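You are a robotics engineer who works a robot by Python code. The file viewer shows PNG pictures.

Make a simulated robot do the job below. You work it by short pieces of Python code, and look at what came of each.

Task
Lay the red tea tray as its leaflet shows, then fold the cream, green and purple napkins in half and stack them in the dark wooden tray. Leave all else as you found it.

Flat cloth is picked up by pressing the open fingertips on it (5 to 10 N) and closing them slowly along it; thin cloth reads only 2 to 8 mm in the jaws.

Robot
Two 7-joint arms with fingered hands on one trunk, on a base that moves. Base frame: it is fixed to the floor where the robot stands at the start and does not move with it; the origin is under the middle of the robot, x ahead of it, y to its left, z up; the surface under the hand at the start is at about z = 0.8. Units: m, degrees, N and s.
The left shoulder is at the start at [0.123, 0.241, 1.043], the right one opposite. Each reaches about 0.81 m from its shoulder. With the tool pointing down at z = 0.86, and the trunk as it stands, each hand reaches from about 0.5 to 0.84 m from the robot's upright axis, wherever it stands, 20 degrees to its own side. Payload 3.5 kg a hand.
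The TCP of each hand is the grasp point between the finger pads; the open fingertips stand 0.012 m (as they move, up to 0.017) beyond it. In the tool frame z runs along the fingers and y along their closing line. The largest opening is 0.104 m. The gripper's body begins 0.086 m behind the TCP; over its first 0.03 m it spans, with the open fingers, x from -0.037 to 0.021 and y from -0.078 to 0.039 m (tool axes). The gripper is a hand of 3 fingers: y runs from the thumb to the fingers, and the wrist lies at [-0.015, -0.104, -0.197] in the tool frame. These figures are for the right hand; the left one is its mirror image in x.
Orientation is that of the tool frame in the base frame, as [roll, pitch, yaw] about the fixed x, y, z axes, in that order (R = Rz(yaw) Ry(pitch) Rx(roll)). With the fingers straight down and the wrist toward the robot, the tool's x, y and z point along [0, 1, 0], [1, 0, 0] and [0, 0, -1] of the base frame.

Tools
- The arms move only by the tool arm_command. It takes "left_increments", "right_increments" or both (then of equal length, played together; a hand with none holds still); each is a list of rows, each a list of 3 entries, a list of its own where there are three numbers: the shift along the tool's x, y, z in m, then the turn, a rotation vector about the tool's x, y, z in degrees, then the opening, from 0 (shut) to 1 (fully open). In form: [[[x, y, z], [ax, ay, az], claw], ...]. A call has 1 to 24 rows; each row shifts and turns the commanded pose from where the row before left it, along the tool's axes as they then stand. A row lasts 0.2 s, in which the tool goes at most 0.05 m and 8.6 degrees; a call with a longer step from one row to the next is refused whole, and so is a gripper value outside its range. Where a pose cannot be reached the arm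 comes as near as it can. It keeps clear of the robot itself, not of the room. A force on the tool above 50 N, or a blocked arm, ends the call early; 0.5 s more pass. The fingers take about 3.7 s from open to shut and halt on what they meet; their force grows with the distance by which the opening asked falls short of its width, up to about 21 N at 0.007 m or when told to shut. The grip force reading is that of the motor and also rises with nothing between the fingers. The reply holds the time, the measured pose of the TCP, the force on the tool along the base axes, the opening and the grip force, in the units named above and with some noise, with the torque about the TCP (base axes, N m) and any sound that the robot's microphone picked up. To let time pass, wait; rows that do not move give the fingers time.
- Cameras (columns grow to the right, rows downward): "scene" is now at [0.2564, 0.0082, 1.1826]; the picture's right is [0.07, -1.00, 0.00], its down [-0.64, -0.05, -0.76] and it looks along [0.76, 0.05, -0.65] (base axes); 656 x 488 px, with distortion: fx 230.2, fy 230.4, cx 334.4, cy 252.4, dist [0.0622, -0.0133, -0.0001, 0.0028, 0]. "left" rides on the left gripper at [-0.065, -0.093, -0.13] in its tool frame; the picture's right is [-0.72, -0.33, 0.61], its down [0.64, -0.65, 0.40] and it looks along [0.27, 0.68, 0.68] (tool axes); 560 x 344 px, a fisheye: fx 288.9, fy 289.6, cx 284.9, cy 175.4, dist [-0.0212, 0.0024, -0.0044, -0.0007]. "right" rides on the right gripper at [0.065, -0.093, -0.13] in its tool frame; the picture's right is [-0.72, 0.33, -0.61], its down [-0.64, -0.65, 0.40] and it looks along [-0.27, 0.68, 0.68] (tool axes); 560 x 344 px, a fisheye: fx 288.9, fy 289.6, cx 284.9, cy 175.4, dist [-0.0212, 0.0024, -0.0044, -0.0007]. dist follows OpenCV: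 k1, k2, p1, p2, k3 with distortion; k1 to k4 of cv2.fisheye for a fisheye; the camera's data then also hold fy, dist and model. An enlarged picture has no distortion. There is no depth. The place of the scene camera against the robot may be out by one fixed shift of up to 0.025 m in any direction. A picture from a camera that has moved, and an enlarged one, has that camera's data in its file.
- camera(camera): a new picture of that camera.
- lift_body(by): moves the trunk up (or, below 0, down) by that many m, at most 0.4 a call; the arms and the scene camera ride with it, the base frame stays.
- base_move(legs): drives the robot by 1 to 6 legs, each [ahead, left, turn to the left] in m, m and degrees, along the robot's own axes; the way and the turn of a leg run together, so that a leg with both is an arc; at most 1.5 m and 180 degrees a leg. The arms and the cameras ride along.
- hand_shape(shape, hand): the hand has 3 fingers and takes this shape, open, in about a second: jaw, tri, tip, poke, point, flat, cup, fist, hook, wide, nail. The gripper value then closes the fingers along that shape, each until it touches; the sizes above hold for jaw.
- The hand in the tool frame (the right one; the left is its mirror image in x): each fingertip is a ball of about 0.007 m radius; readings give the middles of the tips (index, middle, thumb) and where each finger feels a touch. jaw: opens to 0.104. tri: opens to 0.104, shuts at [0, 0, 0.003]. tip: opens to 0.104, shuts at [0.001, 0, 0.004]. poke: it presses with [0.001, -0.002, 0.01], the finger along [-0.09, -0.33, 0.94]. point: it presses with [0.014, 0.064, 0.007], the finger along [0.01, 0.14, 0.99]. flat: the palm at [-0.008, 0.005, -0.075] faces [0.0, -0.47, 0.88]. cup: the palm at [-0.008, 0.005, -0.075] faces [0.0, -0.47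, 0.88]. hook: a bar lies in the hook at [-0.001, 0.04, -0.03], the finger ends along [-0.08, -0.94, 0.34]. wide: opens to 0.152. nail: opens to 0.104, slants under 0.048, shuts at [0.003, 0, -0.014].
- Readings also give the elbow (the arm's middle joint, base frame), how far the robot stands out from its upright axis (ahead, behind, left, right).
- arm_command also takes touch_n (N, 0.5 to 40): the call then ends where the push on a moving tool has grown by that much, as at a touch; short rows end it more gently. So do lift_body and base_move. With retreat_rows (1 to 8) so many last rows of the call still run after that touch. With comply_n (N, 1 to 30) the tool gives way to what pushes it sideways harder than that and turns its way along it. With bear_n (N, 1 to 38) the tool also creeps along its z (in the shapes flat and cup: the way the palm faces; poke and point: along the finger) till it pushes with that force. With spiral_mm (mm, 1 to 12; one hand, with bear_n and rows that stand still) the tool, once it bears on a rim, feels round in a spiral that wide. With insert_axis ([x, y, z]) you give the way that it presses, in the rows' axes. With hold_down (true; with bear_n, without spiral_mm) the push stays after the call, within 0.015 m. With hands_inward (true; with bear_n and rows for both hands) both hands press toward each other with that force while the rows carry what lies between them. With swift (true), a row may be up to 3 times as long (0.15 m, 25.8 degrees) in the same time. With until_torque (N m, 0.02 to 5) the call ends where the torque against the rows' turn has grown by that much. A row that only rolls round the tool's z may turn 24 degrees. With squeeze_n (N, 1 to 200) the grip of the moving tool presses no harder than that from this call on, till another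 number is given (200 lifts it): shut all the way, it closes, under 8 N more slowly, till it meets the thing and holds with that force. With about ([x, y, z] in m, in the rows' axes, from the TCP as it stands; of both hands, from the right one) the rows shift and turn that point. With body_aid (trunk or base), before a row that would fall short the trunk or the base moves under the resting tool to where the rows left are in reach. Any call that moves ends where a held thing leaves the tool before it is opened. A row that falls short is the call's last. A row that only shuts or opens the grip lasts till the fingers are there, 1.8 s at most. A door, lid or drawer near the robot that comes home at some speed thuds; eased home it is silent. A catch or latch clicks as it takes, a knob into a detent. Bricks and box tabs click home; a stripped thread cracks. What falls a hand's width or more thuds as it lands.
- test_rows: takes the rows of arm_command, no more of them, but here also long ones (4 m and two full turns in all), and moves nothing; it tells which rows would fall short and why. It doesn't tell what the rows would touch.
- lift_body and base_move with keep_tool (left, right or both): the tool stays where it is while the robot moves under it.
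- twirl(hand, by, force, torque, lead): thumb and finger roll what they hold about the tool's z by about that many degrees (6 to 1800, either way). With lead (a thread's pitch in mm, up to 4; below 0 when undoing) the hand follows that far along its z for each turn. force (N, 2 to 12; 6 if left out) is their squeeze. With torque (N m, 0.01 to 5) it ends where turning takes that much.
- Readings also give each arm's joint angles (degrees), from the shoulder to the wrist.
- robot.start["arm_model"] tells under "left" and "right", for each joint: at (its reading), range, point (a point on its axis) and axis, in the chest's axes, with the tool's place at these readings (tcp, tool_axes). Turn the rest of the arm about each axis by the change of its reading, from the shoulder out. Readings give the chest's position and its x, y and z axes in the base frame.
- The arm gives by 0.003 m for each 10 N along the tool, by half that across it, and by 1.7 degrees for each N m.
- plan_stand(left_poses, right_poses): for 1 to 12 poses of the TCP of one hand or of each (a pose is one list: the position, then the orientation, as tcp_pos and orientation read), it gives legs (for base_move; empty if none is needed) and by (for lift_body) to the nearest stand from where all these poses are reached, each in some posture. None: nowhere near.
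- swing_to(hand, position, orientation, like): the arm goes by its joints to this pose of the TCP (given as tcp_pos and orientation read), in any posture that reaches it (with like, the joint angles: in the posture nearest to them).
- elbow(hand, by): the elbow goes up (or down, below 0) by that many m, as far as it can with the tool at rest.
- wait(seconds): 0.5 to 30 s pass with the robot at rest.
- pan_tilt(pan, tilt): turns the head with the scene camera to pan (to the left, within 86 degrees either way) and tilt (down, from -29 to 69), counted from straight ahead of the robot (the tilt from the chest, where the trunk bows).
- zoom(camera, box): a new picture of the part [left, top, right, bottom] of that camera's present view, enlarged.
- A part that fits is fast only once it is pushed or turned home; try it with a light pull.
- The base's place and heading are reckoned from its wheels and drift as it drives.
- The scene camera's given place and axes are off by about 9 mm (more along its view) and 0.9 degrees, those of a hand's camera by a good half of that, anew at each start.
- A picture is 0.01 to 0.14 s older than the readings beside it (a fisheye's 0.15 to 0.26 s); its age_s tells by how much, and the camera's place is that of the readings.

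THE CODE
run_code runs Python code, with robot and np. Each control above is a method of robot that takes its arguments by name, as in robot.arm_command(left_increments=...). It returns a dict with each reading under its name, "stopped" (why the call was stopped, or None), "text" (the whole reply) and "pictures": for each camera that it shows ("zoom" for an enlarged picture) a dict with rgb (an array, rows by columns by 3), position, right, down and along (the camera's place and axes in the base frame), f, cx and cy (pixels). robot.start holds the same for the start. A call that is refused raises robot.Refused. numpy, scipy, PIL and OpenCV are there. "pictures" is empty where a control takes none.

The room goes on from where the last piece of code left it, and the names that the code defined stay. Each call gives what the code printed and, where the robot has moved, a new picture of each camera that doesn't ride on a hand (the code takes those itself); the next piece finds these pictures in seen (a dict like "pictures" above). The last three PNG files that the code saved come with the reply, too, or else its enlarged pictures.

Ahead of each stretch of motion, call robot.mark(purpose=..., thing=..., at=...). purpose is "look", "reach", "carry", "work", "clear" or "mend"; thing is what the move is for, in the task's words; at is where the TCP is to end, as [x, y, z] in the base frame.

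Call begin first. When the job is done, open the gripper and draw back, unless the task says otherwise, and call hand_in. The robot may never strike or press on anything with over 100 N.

Request:
begin()

```text
The code runs in /workdir/runs/start0.
clock: 0.0
left_tcp_pos: [0.5474, 0.1503, 0.9672]
left_orientation: [-180.0, 0.0, 90.1]
left_contact_force: [0.0, 0.0, 0.0]
left_torque: [0.0, 0.0, 0.0]
left_finger_gap: 0.1036
left_gripper_force: 0.0
left_shape: jaw
left_fingertips: [[-0.006, 0.0578, 0.0027], [0.0114, 0.0586, 0.0039], [-0.0007, -0.0584, 0.0018]]
left_joint angles: [111.7, 41.1, -71.2, 117.4, 67.5, -97.7, 70.8]
left_elbow: [0.366, 0.419, 1.073]
right_tcp_pos: [0.5073, -0.2847, 1.0529]
right_orientation: [179.9, 0.0, 90.1]
right_contact_force: [0.0, 0.0, 0.0]
right_torque: [0.0, 0.0, 0.0]
right_finger_gap: 0.1036
right_gripper_force: 0.1
right_shape: jaw
right_fingertips: [[0.0062, 0.0577, 0.0038], [-0.0112, 0.0587, 0.0034], [0.0006, -0.0602, 0.0027]]
right_joint angles: [125.5, 63.4, -68.6, 116.8, -95.0, 98.0, -128.5]
right_elbow: [0.27, -0.498, 1.104]
trunk travel left (down, up): [-0.142, 0.612]
robot x, y, heading: [-0.0019, 0.0004, 0.0]
stands out: [0.62, 0.24, 0.49, 0.57]
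chest position: [0.1034, 0.0, 1.0483]
chest axes: [[0.9579, 0.0, -0.2871], [0.0, 1.0, 0.0], [0.2871, 0.0, 0.9579]]
head pan, tilt: [4.1, 40.3]
at 0 s; pictures: scene
```

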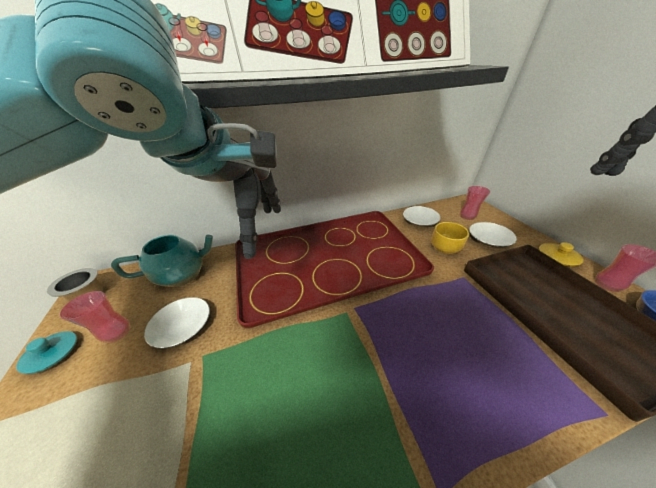

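```python
import numpy as np, cv2, json
from PIL import Image
s=robot.start
for k,v in s.items():
    if k=='pictures':
        for c,p in v.items():
            print(c,{kk:(vv if kk!='rgb' else vv.shape) for kk,vv in p.items()})
    elif k!='text': print(k,v)
print([m for m in dir(robot) if not m.startswith('_')])
z=robot.zoom(camera='scene',box=[150,0,490,110])
p=z['pictures']['zoom']; print({kk:(vv if kk!='rgb' else vv.shape) for kk,vv in p.items()})
```

```text
stopped None
clock 0.0
left_tcp_pos [0.5474, 0.1503, 0.9672]
left_orientation [-180.0, 0.0, 90.1]
left_contact_force [0.0, 0.0, 0.0]
left_torque [0.0, 0.0, 0.0]
left_finger_gap 0.1036
left_gripper_force 0.0
left_shape jaw
left_fingertips [[-0.006, 0.0578, 0.0027], [0.0114, 0.0586, 0.0039], [-0.0007, -0.0584, 0.0018]]
left_joint angles [111.7, 41.1, -71.2, 117.4, 67.5, -97.7, 70.8]
left_elbow [0.366, 0.419, 1.073]
right_tcp_pos [0.5073, -0.2847, 1.0529]
right_orientation [179.9, 0.0, 90.1]
right_contact_force [0.0, 0.0, 0.0]
right_torque [0.0, 0.0, 0.0]
right_finger_gap 0.1036
right_gripper_force 0.1
right_shape jaw
right_fingertips [[0.0062, 0.0577, 0.0038], [-0.0112, 0.0587, 0.0034], [0.0006, -0.0602, 0.0027]]
right_joint angles [125.5, 63.4, -68.6, 116.8, -95.0, 98.0, -128.5]
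right_elbow [0.27, -0.498, 1.104]
trunk travel left (down, up) [-0.142, 0.612]
robot x, y, heading [-0.0019, 0.0004, 0.0]
stands out [0.62, 0.24, 0.49, 0.57]
chest position [0.1034, 0.0, 1.0483]
chest axes [[0.9579, 0.0, -0.2871], [0.0, 1.0, 0.0], [0.2871, 0.0, 0.9579]]
head pan, tilt [4.1, 40.3]
scene {'position': array([0.2564, 0.0082, 1.1826]), 'right': array([ 0.0717, -0.9974,  0.    ]), 'down': array([-0.6447, -0.0463, -0.763 ]), 'along': array([ 0.7611,  0.0547, -0.6464]), 'f': 230.2, 'cx': 334.4, 'cy': 252.4, 'fy': 230.4, 'dist': array([ 0.0622, -0.0133, -0.0001,  0.0028,  0.    ]), 'model': 'radial', 'age_s': 0.029, 'rgb': (488, 656, 3)}
right {'position': array([ 0.4148, -0.2196,  1.1822]), 'right': array([ 0.3245, -0.7191,  0.6145]), 'down': array([-0.6511, -0.641 , -0.4064]), 'along': array([ 0.6862, -0.2682, -0.6762]), 'f': 288.9, 'cx': 284.9, 'cy': 175.4, 'fy': 289.6, 'dist': array([-0.0212,  0.0024, -0.0044, -0.0007]), 'model': 'fisheye', 'age_s': 0.18, 'rgb': (344, 560, 3)}
left {'position': array([0.4538, 0.0857, 1.0981]), 'right': array([-0.3249, -0.7199, -0.6133]), 'down': array([-0.6529,  0.64  , -0.4052]), 'along': array([ 0.6842,  0.2688, -0.678 ]), 'f': 288.9, 'cx': 284.9, 'cy': 175.4, 'fy': 289.6, 'dist': array([-0.0212,  0.0024, -0.0044, -0.0007]), 'model': 'fisheye', 'age_s': 0.257, 'rgb': (344, 560, 3)}
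arm_model {'left': {'at': [111.7, 41.15, -71.15, 117.41, 67.46, -97.72, 70.82], 'range': [[-66.0, 170.0], [-23.0, 147.0], [-147.0, 147.0], [2.0, 144.0], [-164.0, 164.0], [-115.0, 115.0], [-172.0, 172.0]], 'point': [[0.02, 0.1735, 0.0], [0.02, 0.2405, 0.0], [0.0833, 0.3001, 0.0252], [0.2442, 0.4185, 0.0992], [0.2757, 0.3425, 0.1439], [0.2919, 0.1654, 0.2087], [0.3362, 0.1654, 0.1762]], 'axis': [[0.0, -1.0, 0.0], [-0.3698, 0.0, 0.9291], [-0.6996, -0.658, -0.2784], [0.5475, -0.2432, -0.8007], [-0.0855, 0.9356, -0.3426], [-0.559, -0.3297, -0.7608], [-0.8058, -0.0004, 0.5922]], 'slides': [False, False, False, False, False, False, False], 'tcp': [0.4486, 0.1503, 0.0498], 'tool_axes': [[-0.001, 1.0, -0.0008], [0.9579, 0.0012, 0.2872], [0.2872, -0.0005, -0.9579]]}, 'right': {'at': [125.54, 63.41, -68.63, 116.8, -95.0, 97.96, -128.5], 'range': [[-66.0, 170.0], [-23.0, 147.0], [-147.0, 147.0], [2.0, 144.0], [-164.0, 164.0], [-115.0, 115.0], [-172.0, 172.0]], 'point': [[0.02, -0.1735, 0.0], [0.02, -0.2405, 0.0], [0.053, -0.3214, 0.0235], [0.1432, -0.4982, 0.1009], [0.181, -0.4467, 0.1693], [0.2286, -0.2999, 0.279], [0.273, -0.2999, 0.2465]], 'axis': [[0.0, -1.0, 0.0], [0.5812, 0.0, -0.8137], [0.3642, -0.8942, 0.2602], [-0.8065, -0.1631, 0.5683], [0.2515, 0.7753, 0.5794], [-0.4628, 0.6221, -0.6315], [0.807, 0.0009, -0.5905]], 'slides': [False, False, False, False, False, False, False], 'tcp': [0.3856, -0.2847, 0.1204], 'tool_axes': [[-0.001, 1.0, 0.0001], [0.9573, 0.0009, 0.2891], [0.2891, 0.0004, -0.9573]]}}
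['Refused', 'start']
{'position': array([0.2564, 0.0082, 1.1826]), 'right': array([ 0.0717, -0.9974,  0.    ]), 'down': array([-0.6447, -0.0463, -0.763 ]), 'along': array([ 0.7611,  0.0547, -0.6464]), 'f': 463.3, 'cx': 356.8, 'cy': 482.7, 'age_s': 0.029, 'rgb': (489, 656, 3)}
at 0 s; pictures: 002_zoom.png
```

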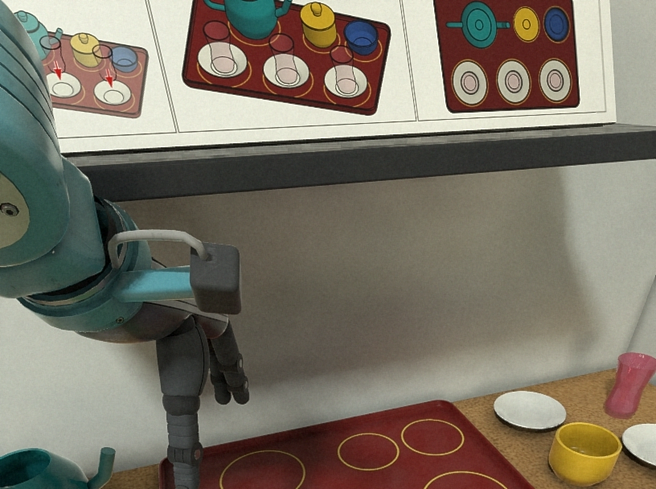

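```python
from scipy.spatial.transform import Rotation as Rot
import os,pickle
PICS={}
def save(p,name,scale=1):
    PICS[name]=p
    im=Image.fromarray(p['rgb'])
    if scale!=1: im=im.resize((int(im.width*scale),int(im.height*scale)),Image.LANCZOS)
    im.save(name+'.png')
def cam(c,name=None,scale=2):
    r=robot.camera(camera=c); p=r['pictures'][c]
    if name: save(p,name,scale)
    return p
def zoom(c,box,name=None,scale=1):
    r=robot.zoom(camera=c,box=[int(b) for b in box]); p=r['pictures']['zoom']
    if name: save(p,name,scale)
    return p
PICS['s0']=robot.start['pictures']['scene']
cam('left','l0',1.5);cam('right','r0',1.5)
robot.mark(purpose='look',thing='leaflet',at=[0.5474,0.1503,0.9672])
r=robot.pan_tilt(pan=0,tilt=0)
print(r['text'])
cam('scene','s1',2)
```

```text
clock: 1.5
left_tcp_pos: [0.5474, 0.1503, 0.9672]
left_orientation: [-180.0, 0.0, 90.1]
left_contact_force: [-0.1, 0.0, 0.1]
left_torque: [0.0, 0.0, 0.0]
left_finger_gap: 0.1036
left_gripper_force: 0.0
left_shape: jaw
left_fingertips: [[-0.006, 0.0578, 0.0027], [0.0114, 0.0586, 0.0039], [-0.0007, -0.0584, 0.0018]]
left_joint angles: [111.7, 41.1, -71.2, 117.4, 67.5, -97.7, 70.8]
left_elbow: [0.366, 0.419, 1.073]
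right_tcp_pos: [0.5073, -0.2847, 1.0529]
right_orientation: [179.9, 0.0, 90.1]
right_contact_force: [0.2, -0.2, -0.4]
right_torque: [0.04, 0.01, 0.02]
right_finger_gap: 0.1036
right_gripper_force: 0.1
right_shape: jaw
right_fingertips: [[0.0062, 0.0577, 0.0038], [-0.0112, 0.0587, 0.0034], [0.0006, -0.0602, 0.0027]]
right_joint angles: [125.5, 63.4, -68.6, 116.8, -95.0, 98.0, -128.5]
right_elbow: [0.27, -0.498, 1.104]
trunk travel left (down, up): [-0.142, 0.612]
robot x, y, heading: [-0.0019, 0.0004, 0.0]
stands out: [0.62, 0.24, 0.49, 0.57]
chest position: [0.1034, 0.0, 1.0483]
chest axes: [[0.9579, 0.0, -0.2871], [0.0, 1.0, 0.0], [0.2871, 0.0, 0.9579]]
head pan, tilt: [0.1, 0.0]
at 1 s; pictures: scene, l0.png, r0.png, s1.png
```

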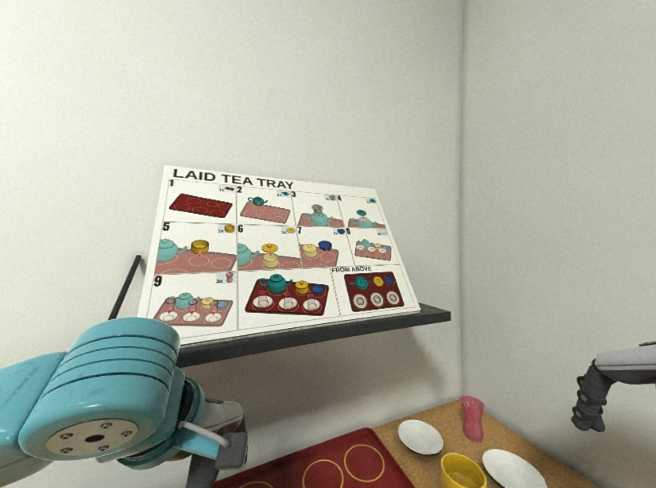

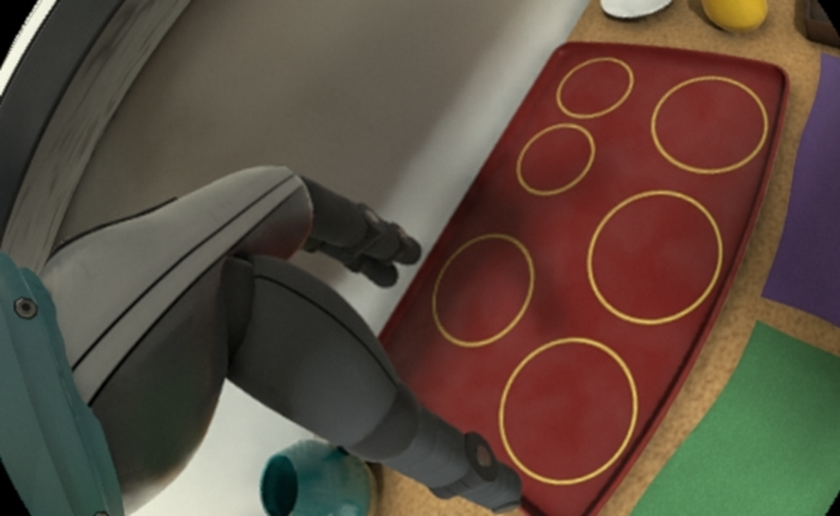

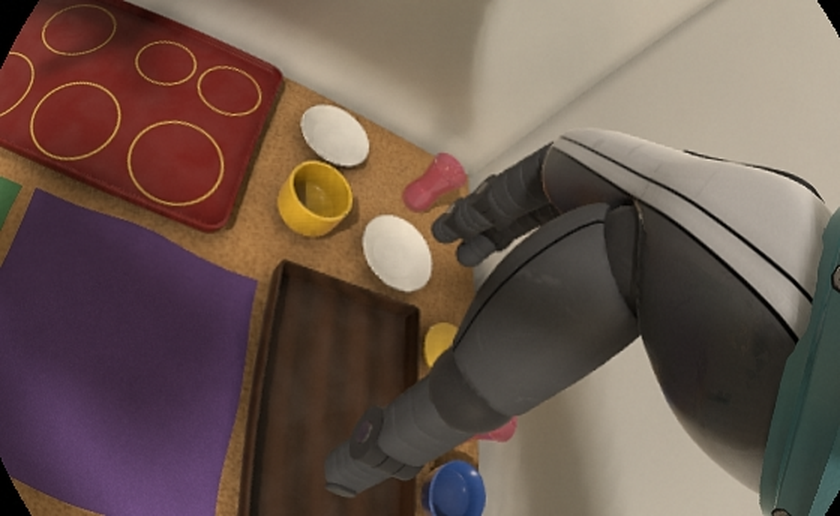

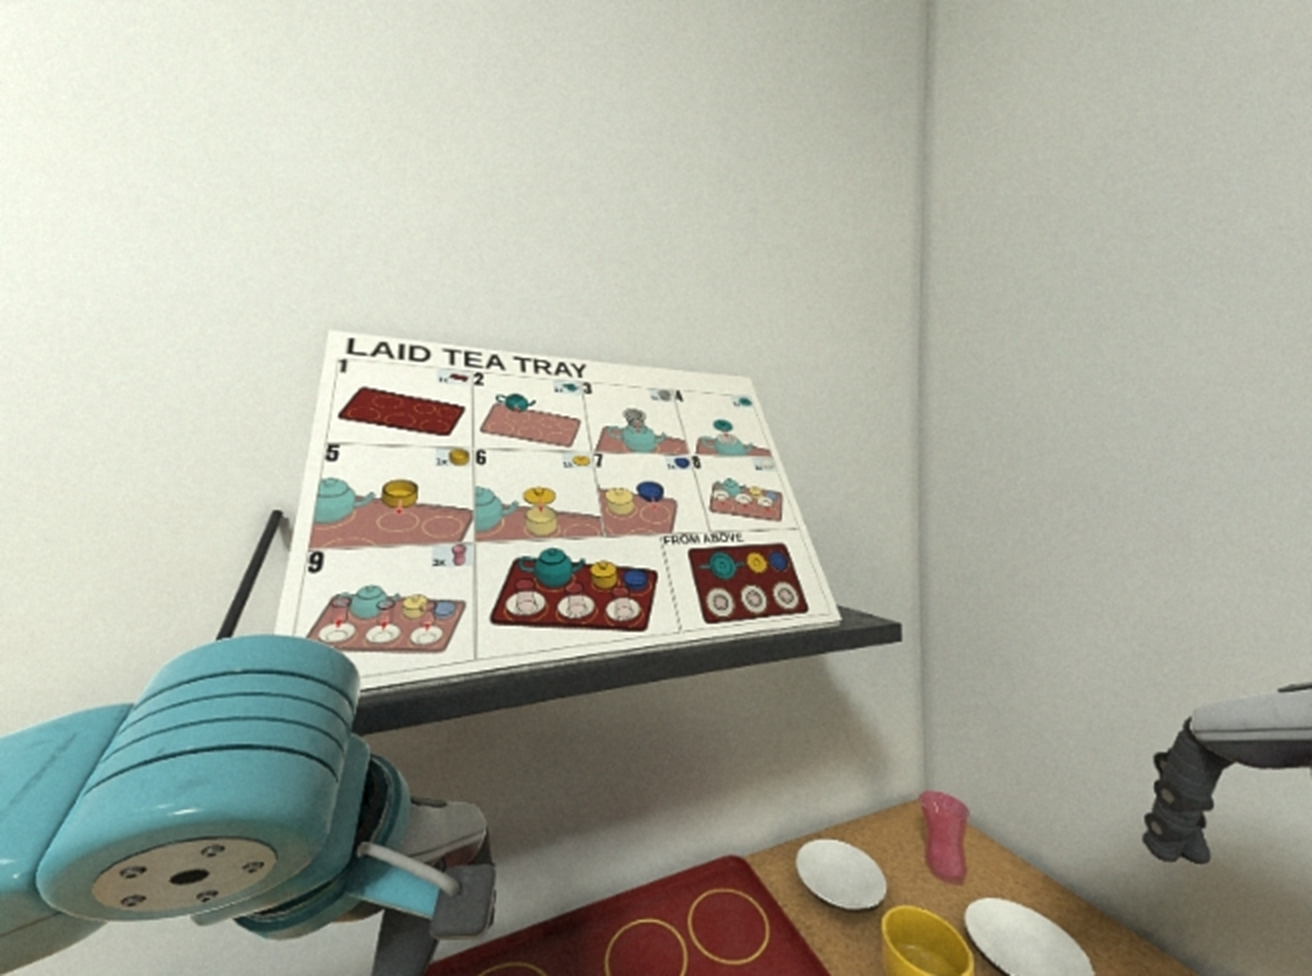

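```python
zoom('scene',[150,160,290,280],'z1',1.5);zoom('scene',[280,180,410,275],'z2',1.5);zoom('scene',[135,255,335,340],'z3',1.5)
```

```text
at 1 s; pictures: z1.png, z2.png, z3.png
```

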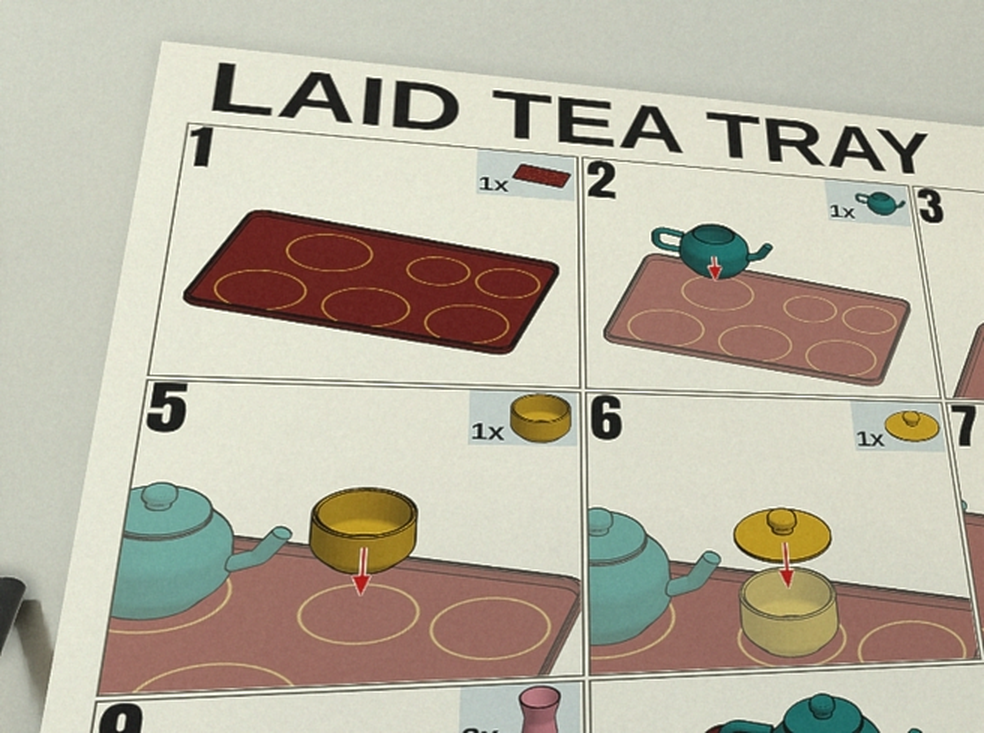

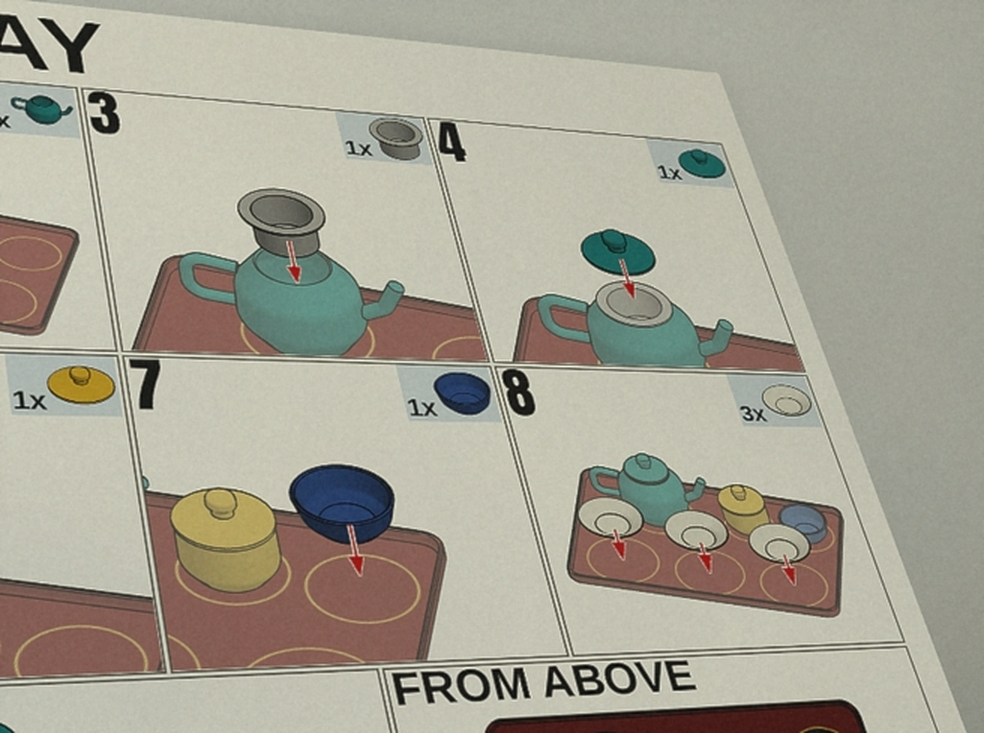

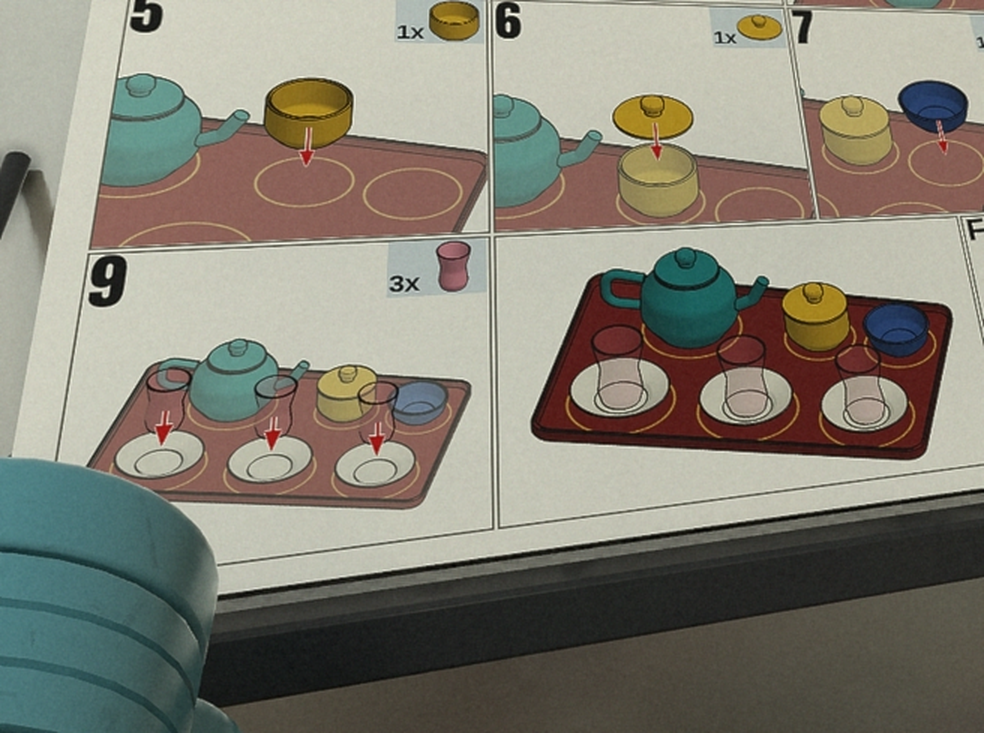

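```python
zoom('scene',[325,255,425,330],'z4',1.5);zoom('scene',[235,255,335,330],'z5',1.5);zoom('scene',[288,185,388,250],'z6',1.5)
```

```text
at 1 s; pictures: z4.png, z5.png, z6.png
```

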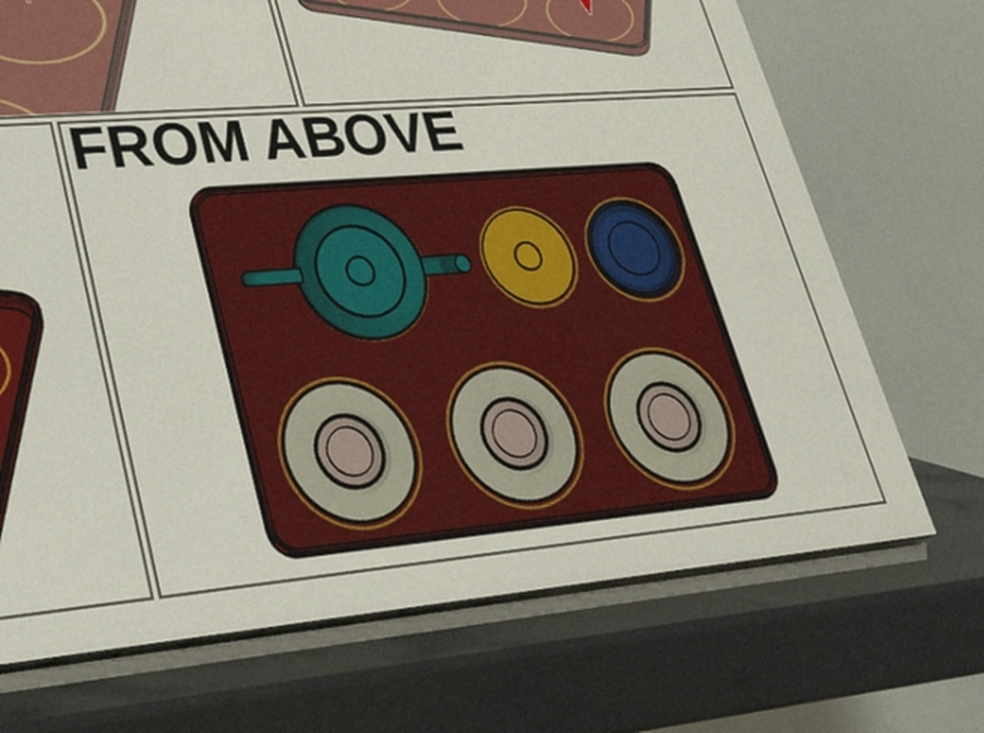

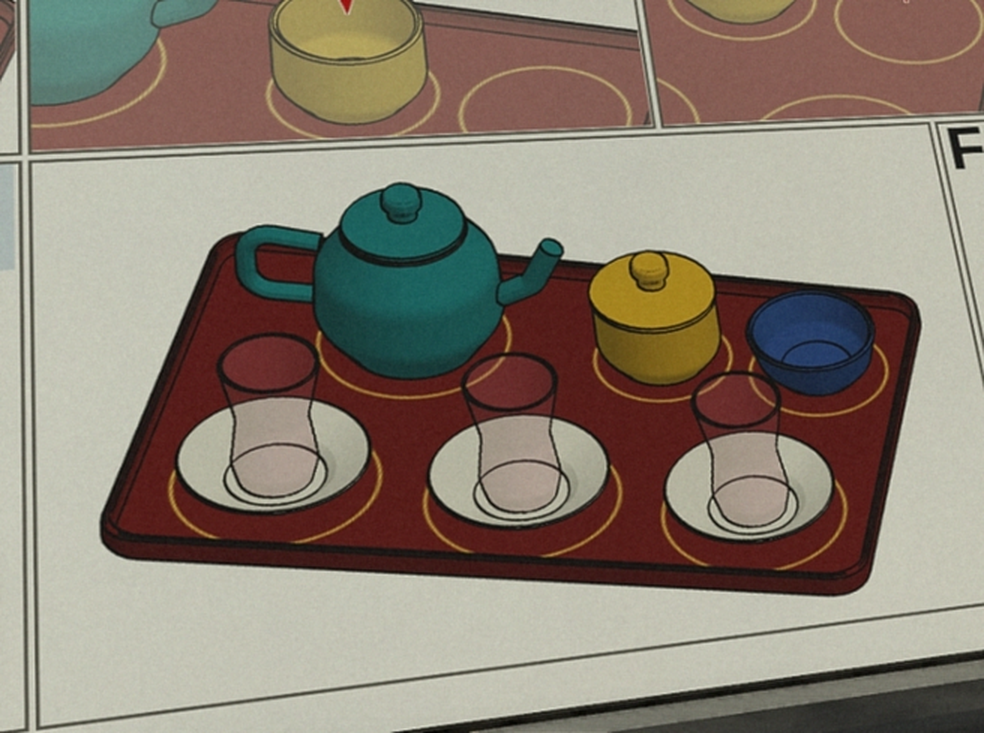

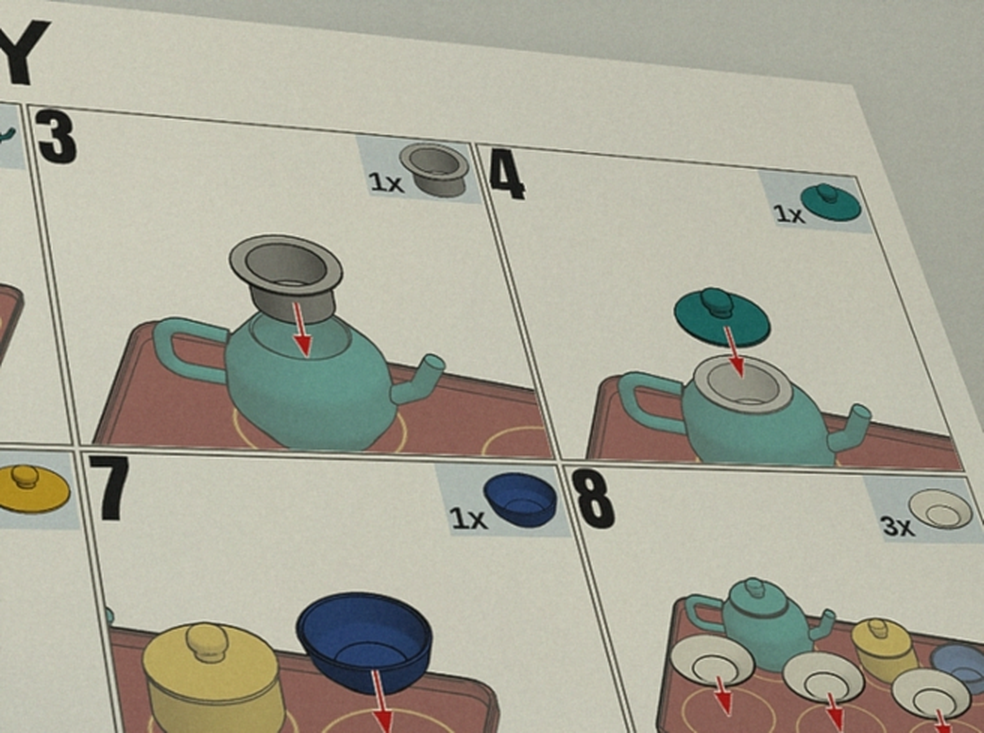

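```python
def ray(p,uv):
    uv=np.atleast_2d(np.array(uv,float))
    f=p['f']; fy=p.get('fy',f)
    K=np.array([[f,0,p['cx']],[0,fy,p['cy']],[0,0,1]])
    m=p.get('model')
    if m=='fisheye':
        xd=(uv[:,0]-p['cx'])/f; yd=(uv[:,1]-p['cy'])/fy
        td=np.hypot(xd,yd); th=td.copy(); k=p['dist']
        for _ in range(20):
            g=th*(1+k[0]*th**2+k[1]*th**4+k[2]*th**6+k[3]*th**8)-td
            dg=1+3*k[0]*th**2+5*k[1]*th**4+7*k[2]*th**6+9*k[3]*th**8
            th-=g/dg
        sc=np.sin(th)/np.maximum(td,1e-9)
        d=np.c_[xd*sc,yd*sc,np.cos(th)]
    elif m=='radial':
        n=cv2.undistortPointsIter(uv.reshape(-1,1,2),K,np.array(p['dist']),None,None,(cv2.TERM_CRITERIA_COUNT|cv2.TERM_CRITERIA_EPS,50,1e-9)).reshape(-1,2) if hasattr(cv2,'undistortPointsIter') else cv2.undistortPoints(uv.reshape(-1,1,2),K,np.array(p['dist'])).reshape(-1,2)
        d=np.c_[n,np.ones(len(n))]
    else:
        d=np.c_[(uv[:,0]-p['cx'])/f,(uv[:,1]-p['cy'])/fy,np.ones(len(uv))]
    R=np.array([p['right'],p['down'],p['along']]).T
    d=d@R.T
    return d/np.linalg.norm(d,axis=1,keepdims=True)
def hit(p,uv,z=0.8):
    d=ray(p,uv); o=np.array(p['position'])
    return o+d*((z-o[2])/d[:,2])[:,None]
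def proj(p,P):
    P=np.atleast_2d(np.array(P,float))
    R=np.array([p['right'],p['down'],p['along']])
    c=(P-p['position'])@R.T
    f=p['f']; fy=p.get('fy',f); m=p.get('model')
    if m=='fisheye':
        r=np.hypot(c[:,0],c[:,1]); th=np.arctan2(r,c[:,2]); k=p['dist']
        td=th*(1+k[0]*th**2+k[1]*th**4+k[2]*th**6+k[3]*th**8)
        x=c[:,0]/np.maximum(r,1e-9)*td; y=c[:,1]/np.maximum(r,1e-9)*td
    else:
        x=c[:,0]/c[:,2]; y=c[:,1]/c[:,2]
        if m=='radial':
            k1,k2,p1,p2,k3=p['dist']; r2=x*x+y*y; s=1+k1*r2+k2*r2**2+k3*r2**3
            x,y=x*s+2*p1*x*y+p2*(r2+2*x*x), y*s+p1*(r2+2*y*y)+2*p2*x*y
    return np.c_[x*f+p['cx'],y*fy+p['cy']]
def tri(obs):
    A=np.zeros((3,3));b=np.zeros(3);L=[]
    for p,uv in obs:
        d=ray(p,uv)[0];o=np.array(p['position']);M=np.eye(3)-np.outer(d,d);A+=M;b+=M@o;L.append((M,o))
    x=np.linalg.solve(A,b)
    return x,[float(np.linalg.norm(M@(x-o))) for M,o in L]
def ortho(p,x0,x1,y0,y1,z=0.8,res=0.001,name=None,grid=0.05):
    xs=np.arange(x1,x0,-res); ys=np.arange(y1,y0,-res)
    X,Y=np.meshgrid(xs,ys,indexing='ij')
    P=np.c_[X.ravel(),Y.ravel(),np.full(X.size,z)]
    uv=proj(p,P)
    c=(P-p['position']); cs=(c@p['along'])/np.linalg.norm(c,axis=1)
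    uv[cs<(0.45 if p.get('model')!='fisheye' else 0.2)]=-10
    im=cv2.remap(p['rgb'],uv[:,0].reshape(X.shape).astype('f'),uv[:,1].reshape(X.shape).astype('f'),cv2.INTER_CUBIC)
    raw=im.copy()
    if grid:
        for x in np.arange(np.ceil(x0/grid)*grid,x1,grid):
            r_=int(round((x1-x)/res)); im[max(r_,0):r_+1,::3]=(0,255,255); cv2.putText(im,'%.2f'%x,(2,r_-2),0,0.4,(0,255,255),1)
        for y in np.arange(np.ceil(y0/grid)*grid,y1,grid):
            c_=int(round((y1-y)/res)); im[::3,max(c_,0):c_+1]=(0,255,255); cv2.putText(im,'%.2f'%y,(c_+2,12),0,0.4,(0,255,255),1)
    if name: Image.fromarray(im).save(name+'.png')
    return raw
np.set_printoptions(precision=4,suppress=True,linewidth=160)
robot.mark(purpose='look',thing='tea things and dark wooden tray',at=[0.5073,-0.2847,1.0529])
r=robot.pan_tilt(pan=-40,tilt=48)
p=cam('scene','s2',2)
ortho(PICS['s0'],0.2,0.95,-0.65,0.7,name='o0')
ortho(PICS['s2'],0.2,0.95,-0.65,0.7,name='o2')
```

```text
at 3 s; pictures: scene, s2.png, o0.png, o2.png
```

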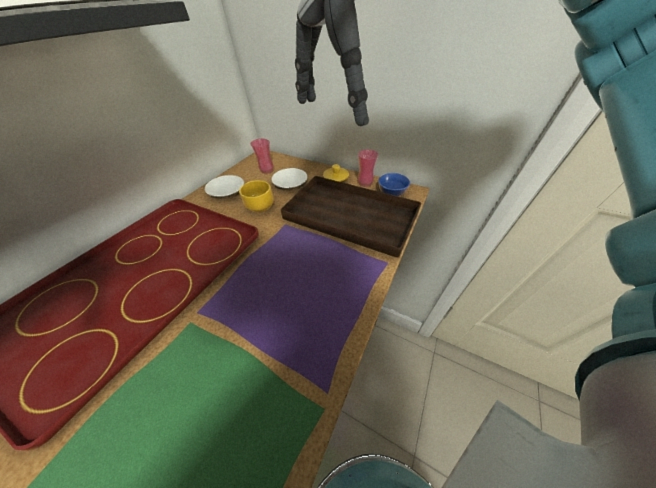

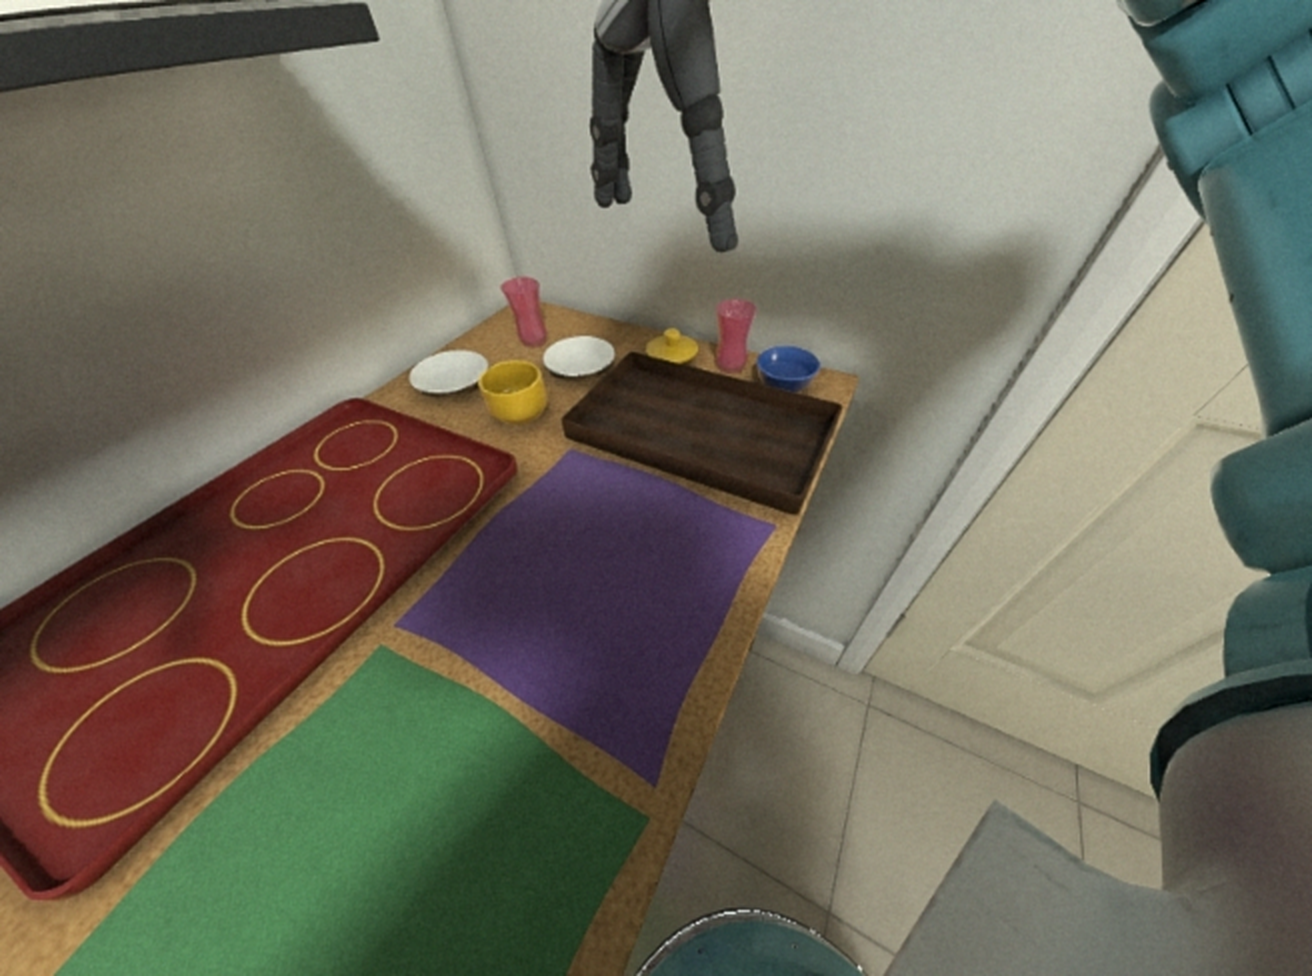

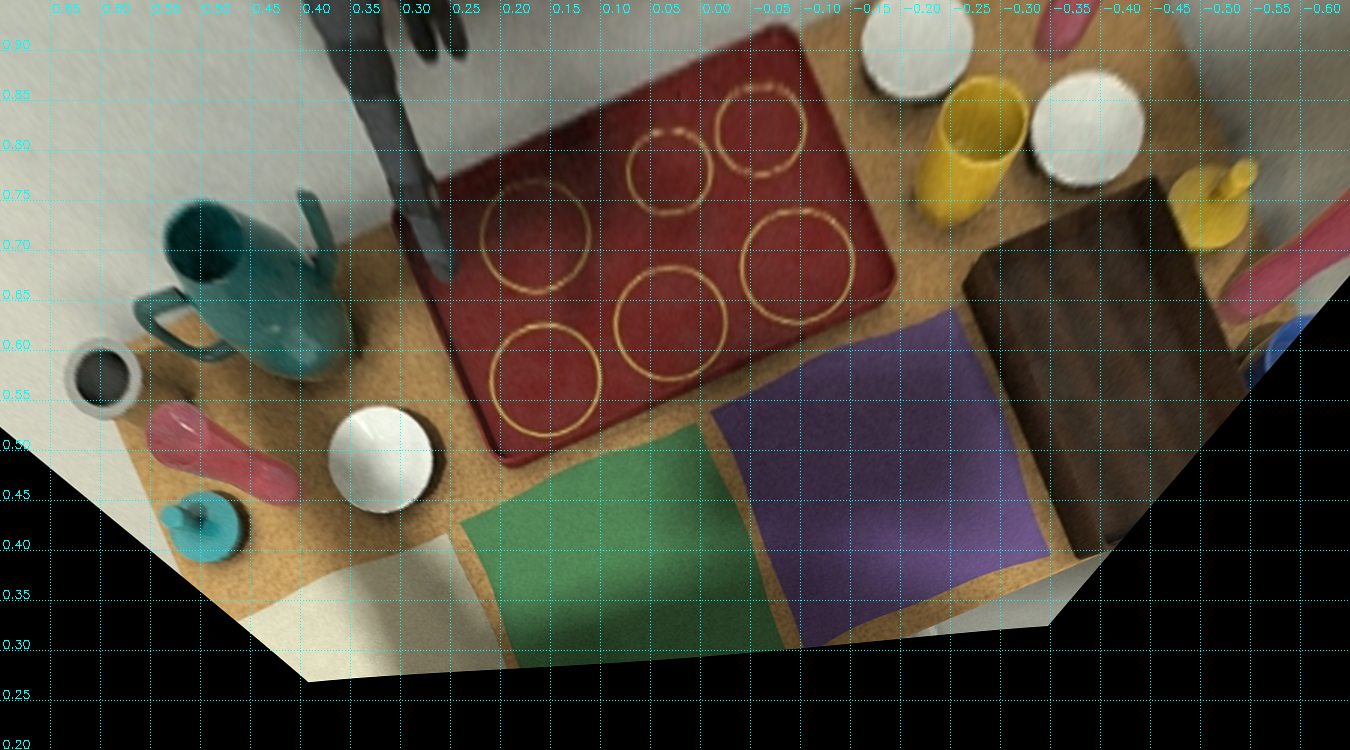

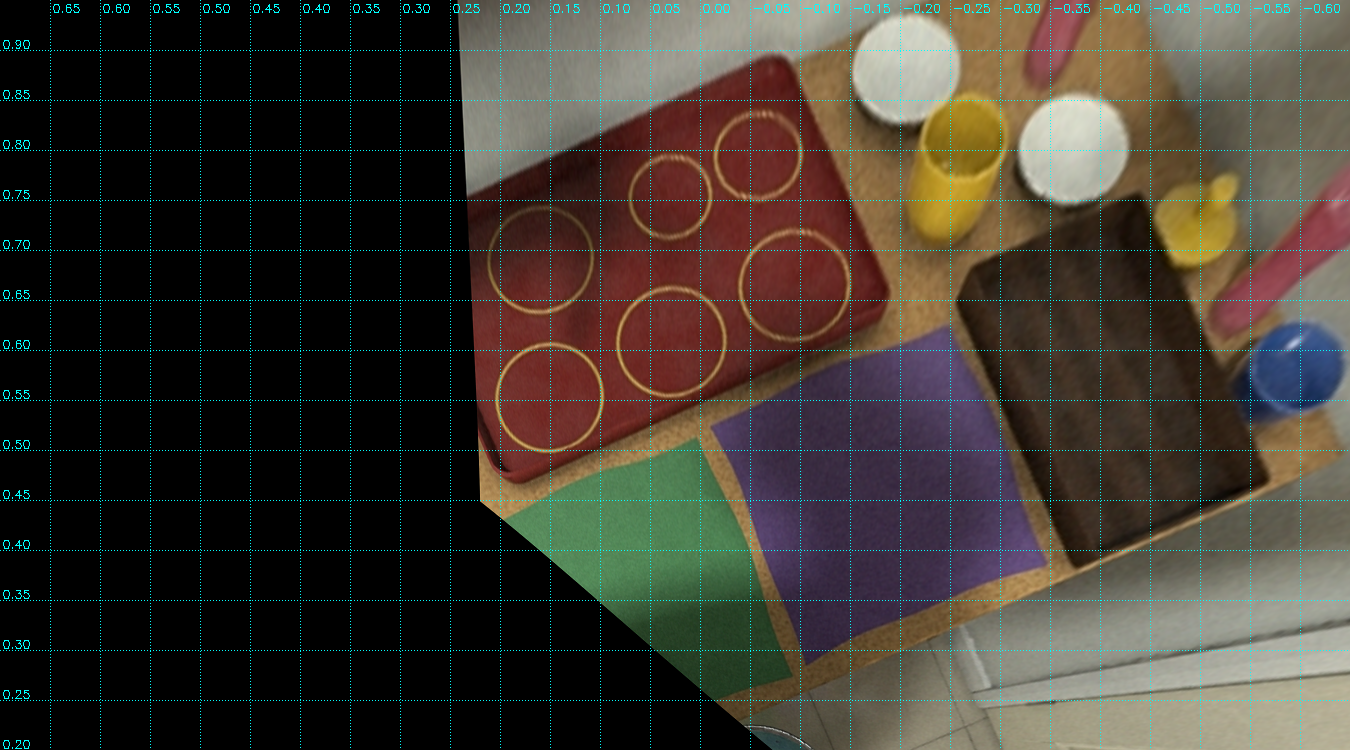

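```python
for k in ['s0','s1','s2']: print(k,PICS[k]['position'],PICS[k]['along'],PICS[k]['right'])
zoom('scene',[195,125,320,220],'s2a',1.5);zoom('scene',[305,135,435,230],'s2b',1.5);zoom('scene',[90,190,270,330],'s2c',1.5)
PICS['s2d']=zoom('scene',[0,260,200,460]);PICS['s2e']=zoom('scene',[180,200,430,420]);PICS['s2f']=zoom('scene',[270,165,435,270])
```

```text
s0 [0.2564 0.0082 1.1826] [ 0.7611  0.0547 -0.6464] [ 0.0717 -0.9974  0.    ]
s1 [0.2709 0.0002 1.2711] [1.     0.0014 0.0001] [ 0.0014 -1.      0.    ]
s2 [ 0.2229 -0.067   1.168 ] [ 0.5136 -0.4309 -0.742 ] [-0.6427 -0.7661  0.    ]
at 3 s; pictures: s2a.png, s2b.png, s2c.png
```

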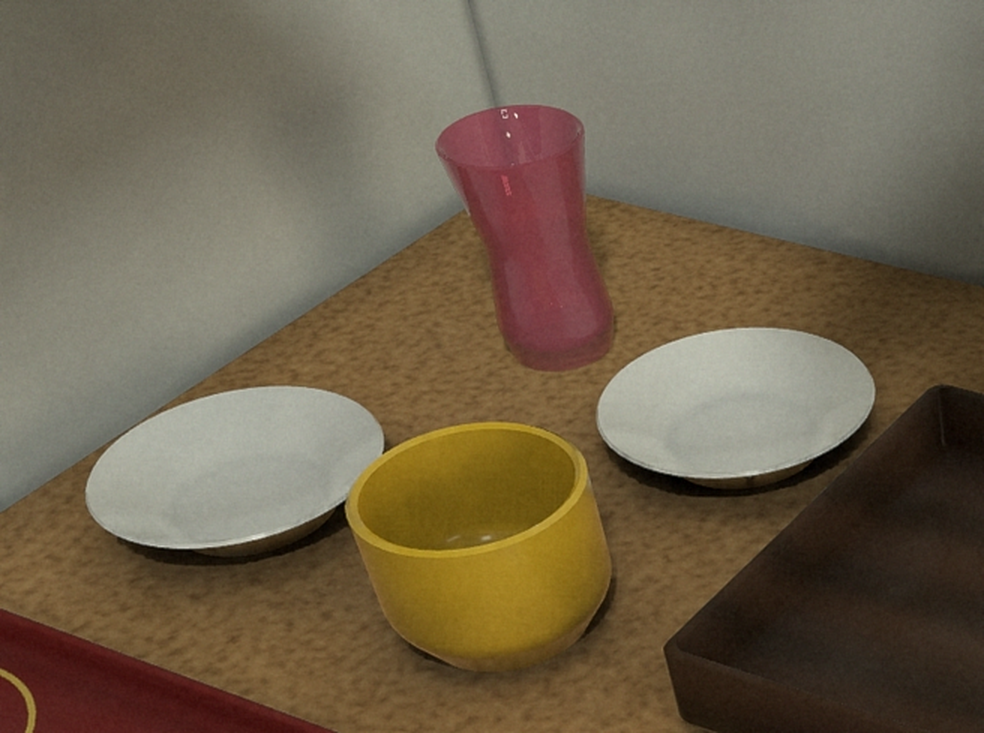

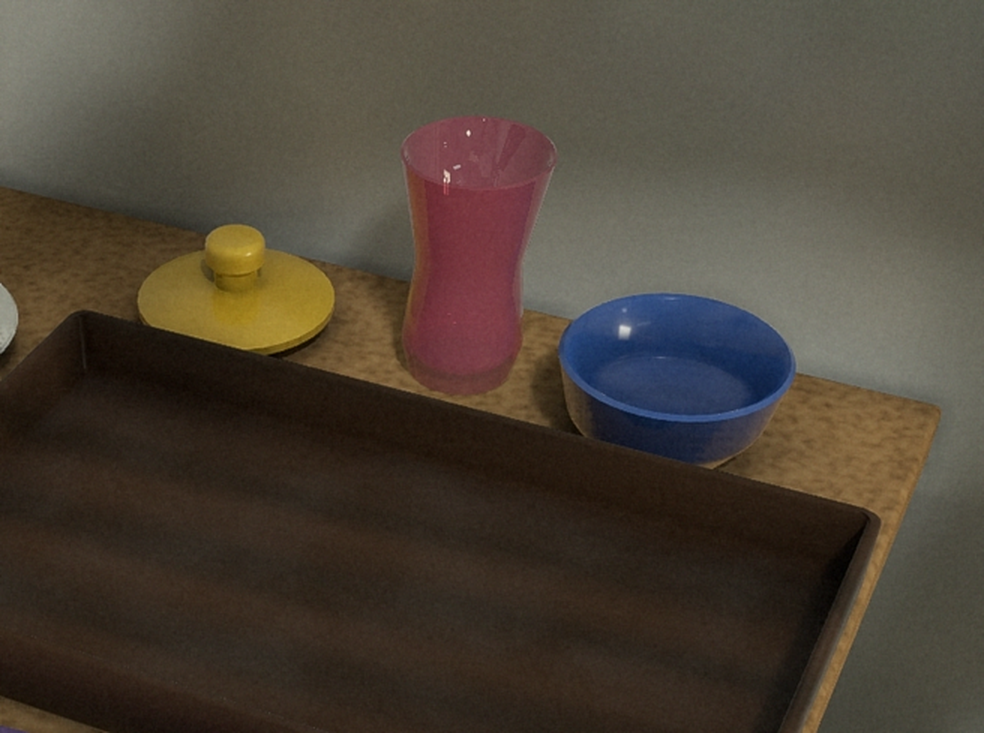

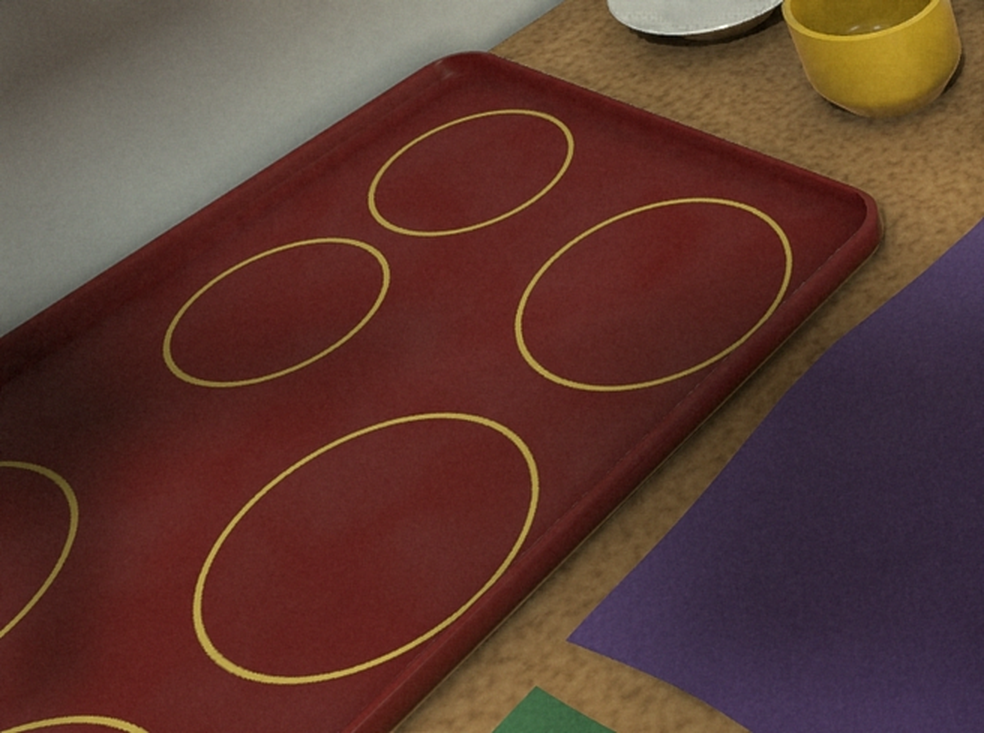

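```python
robot.mark(purpose='look',thing='teapot, strainer and lid',at=[0.5474,0.1503,0.9672])
r=robot.pan_tilt(pan=42,tilt=55)
p=cam('scene','s3',2)
ortho(PICS['s3'],0.0,0.95,-0.35,0.8,name='o3')
print(p['position'],p['along'])
```

```text
[0.213  0.0628 1.1559] [ 0.4278  0.3842 -0.8181]
at 5 s; pictures: scene, s3.png, o3.png
```

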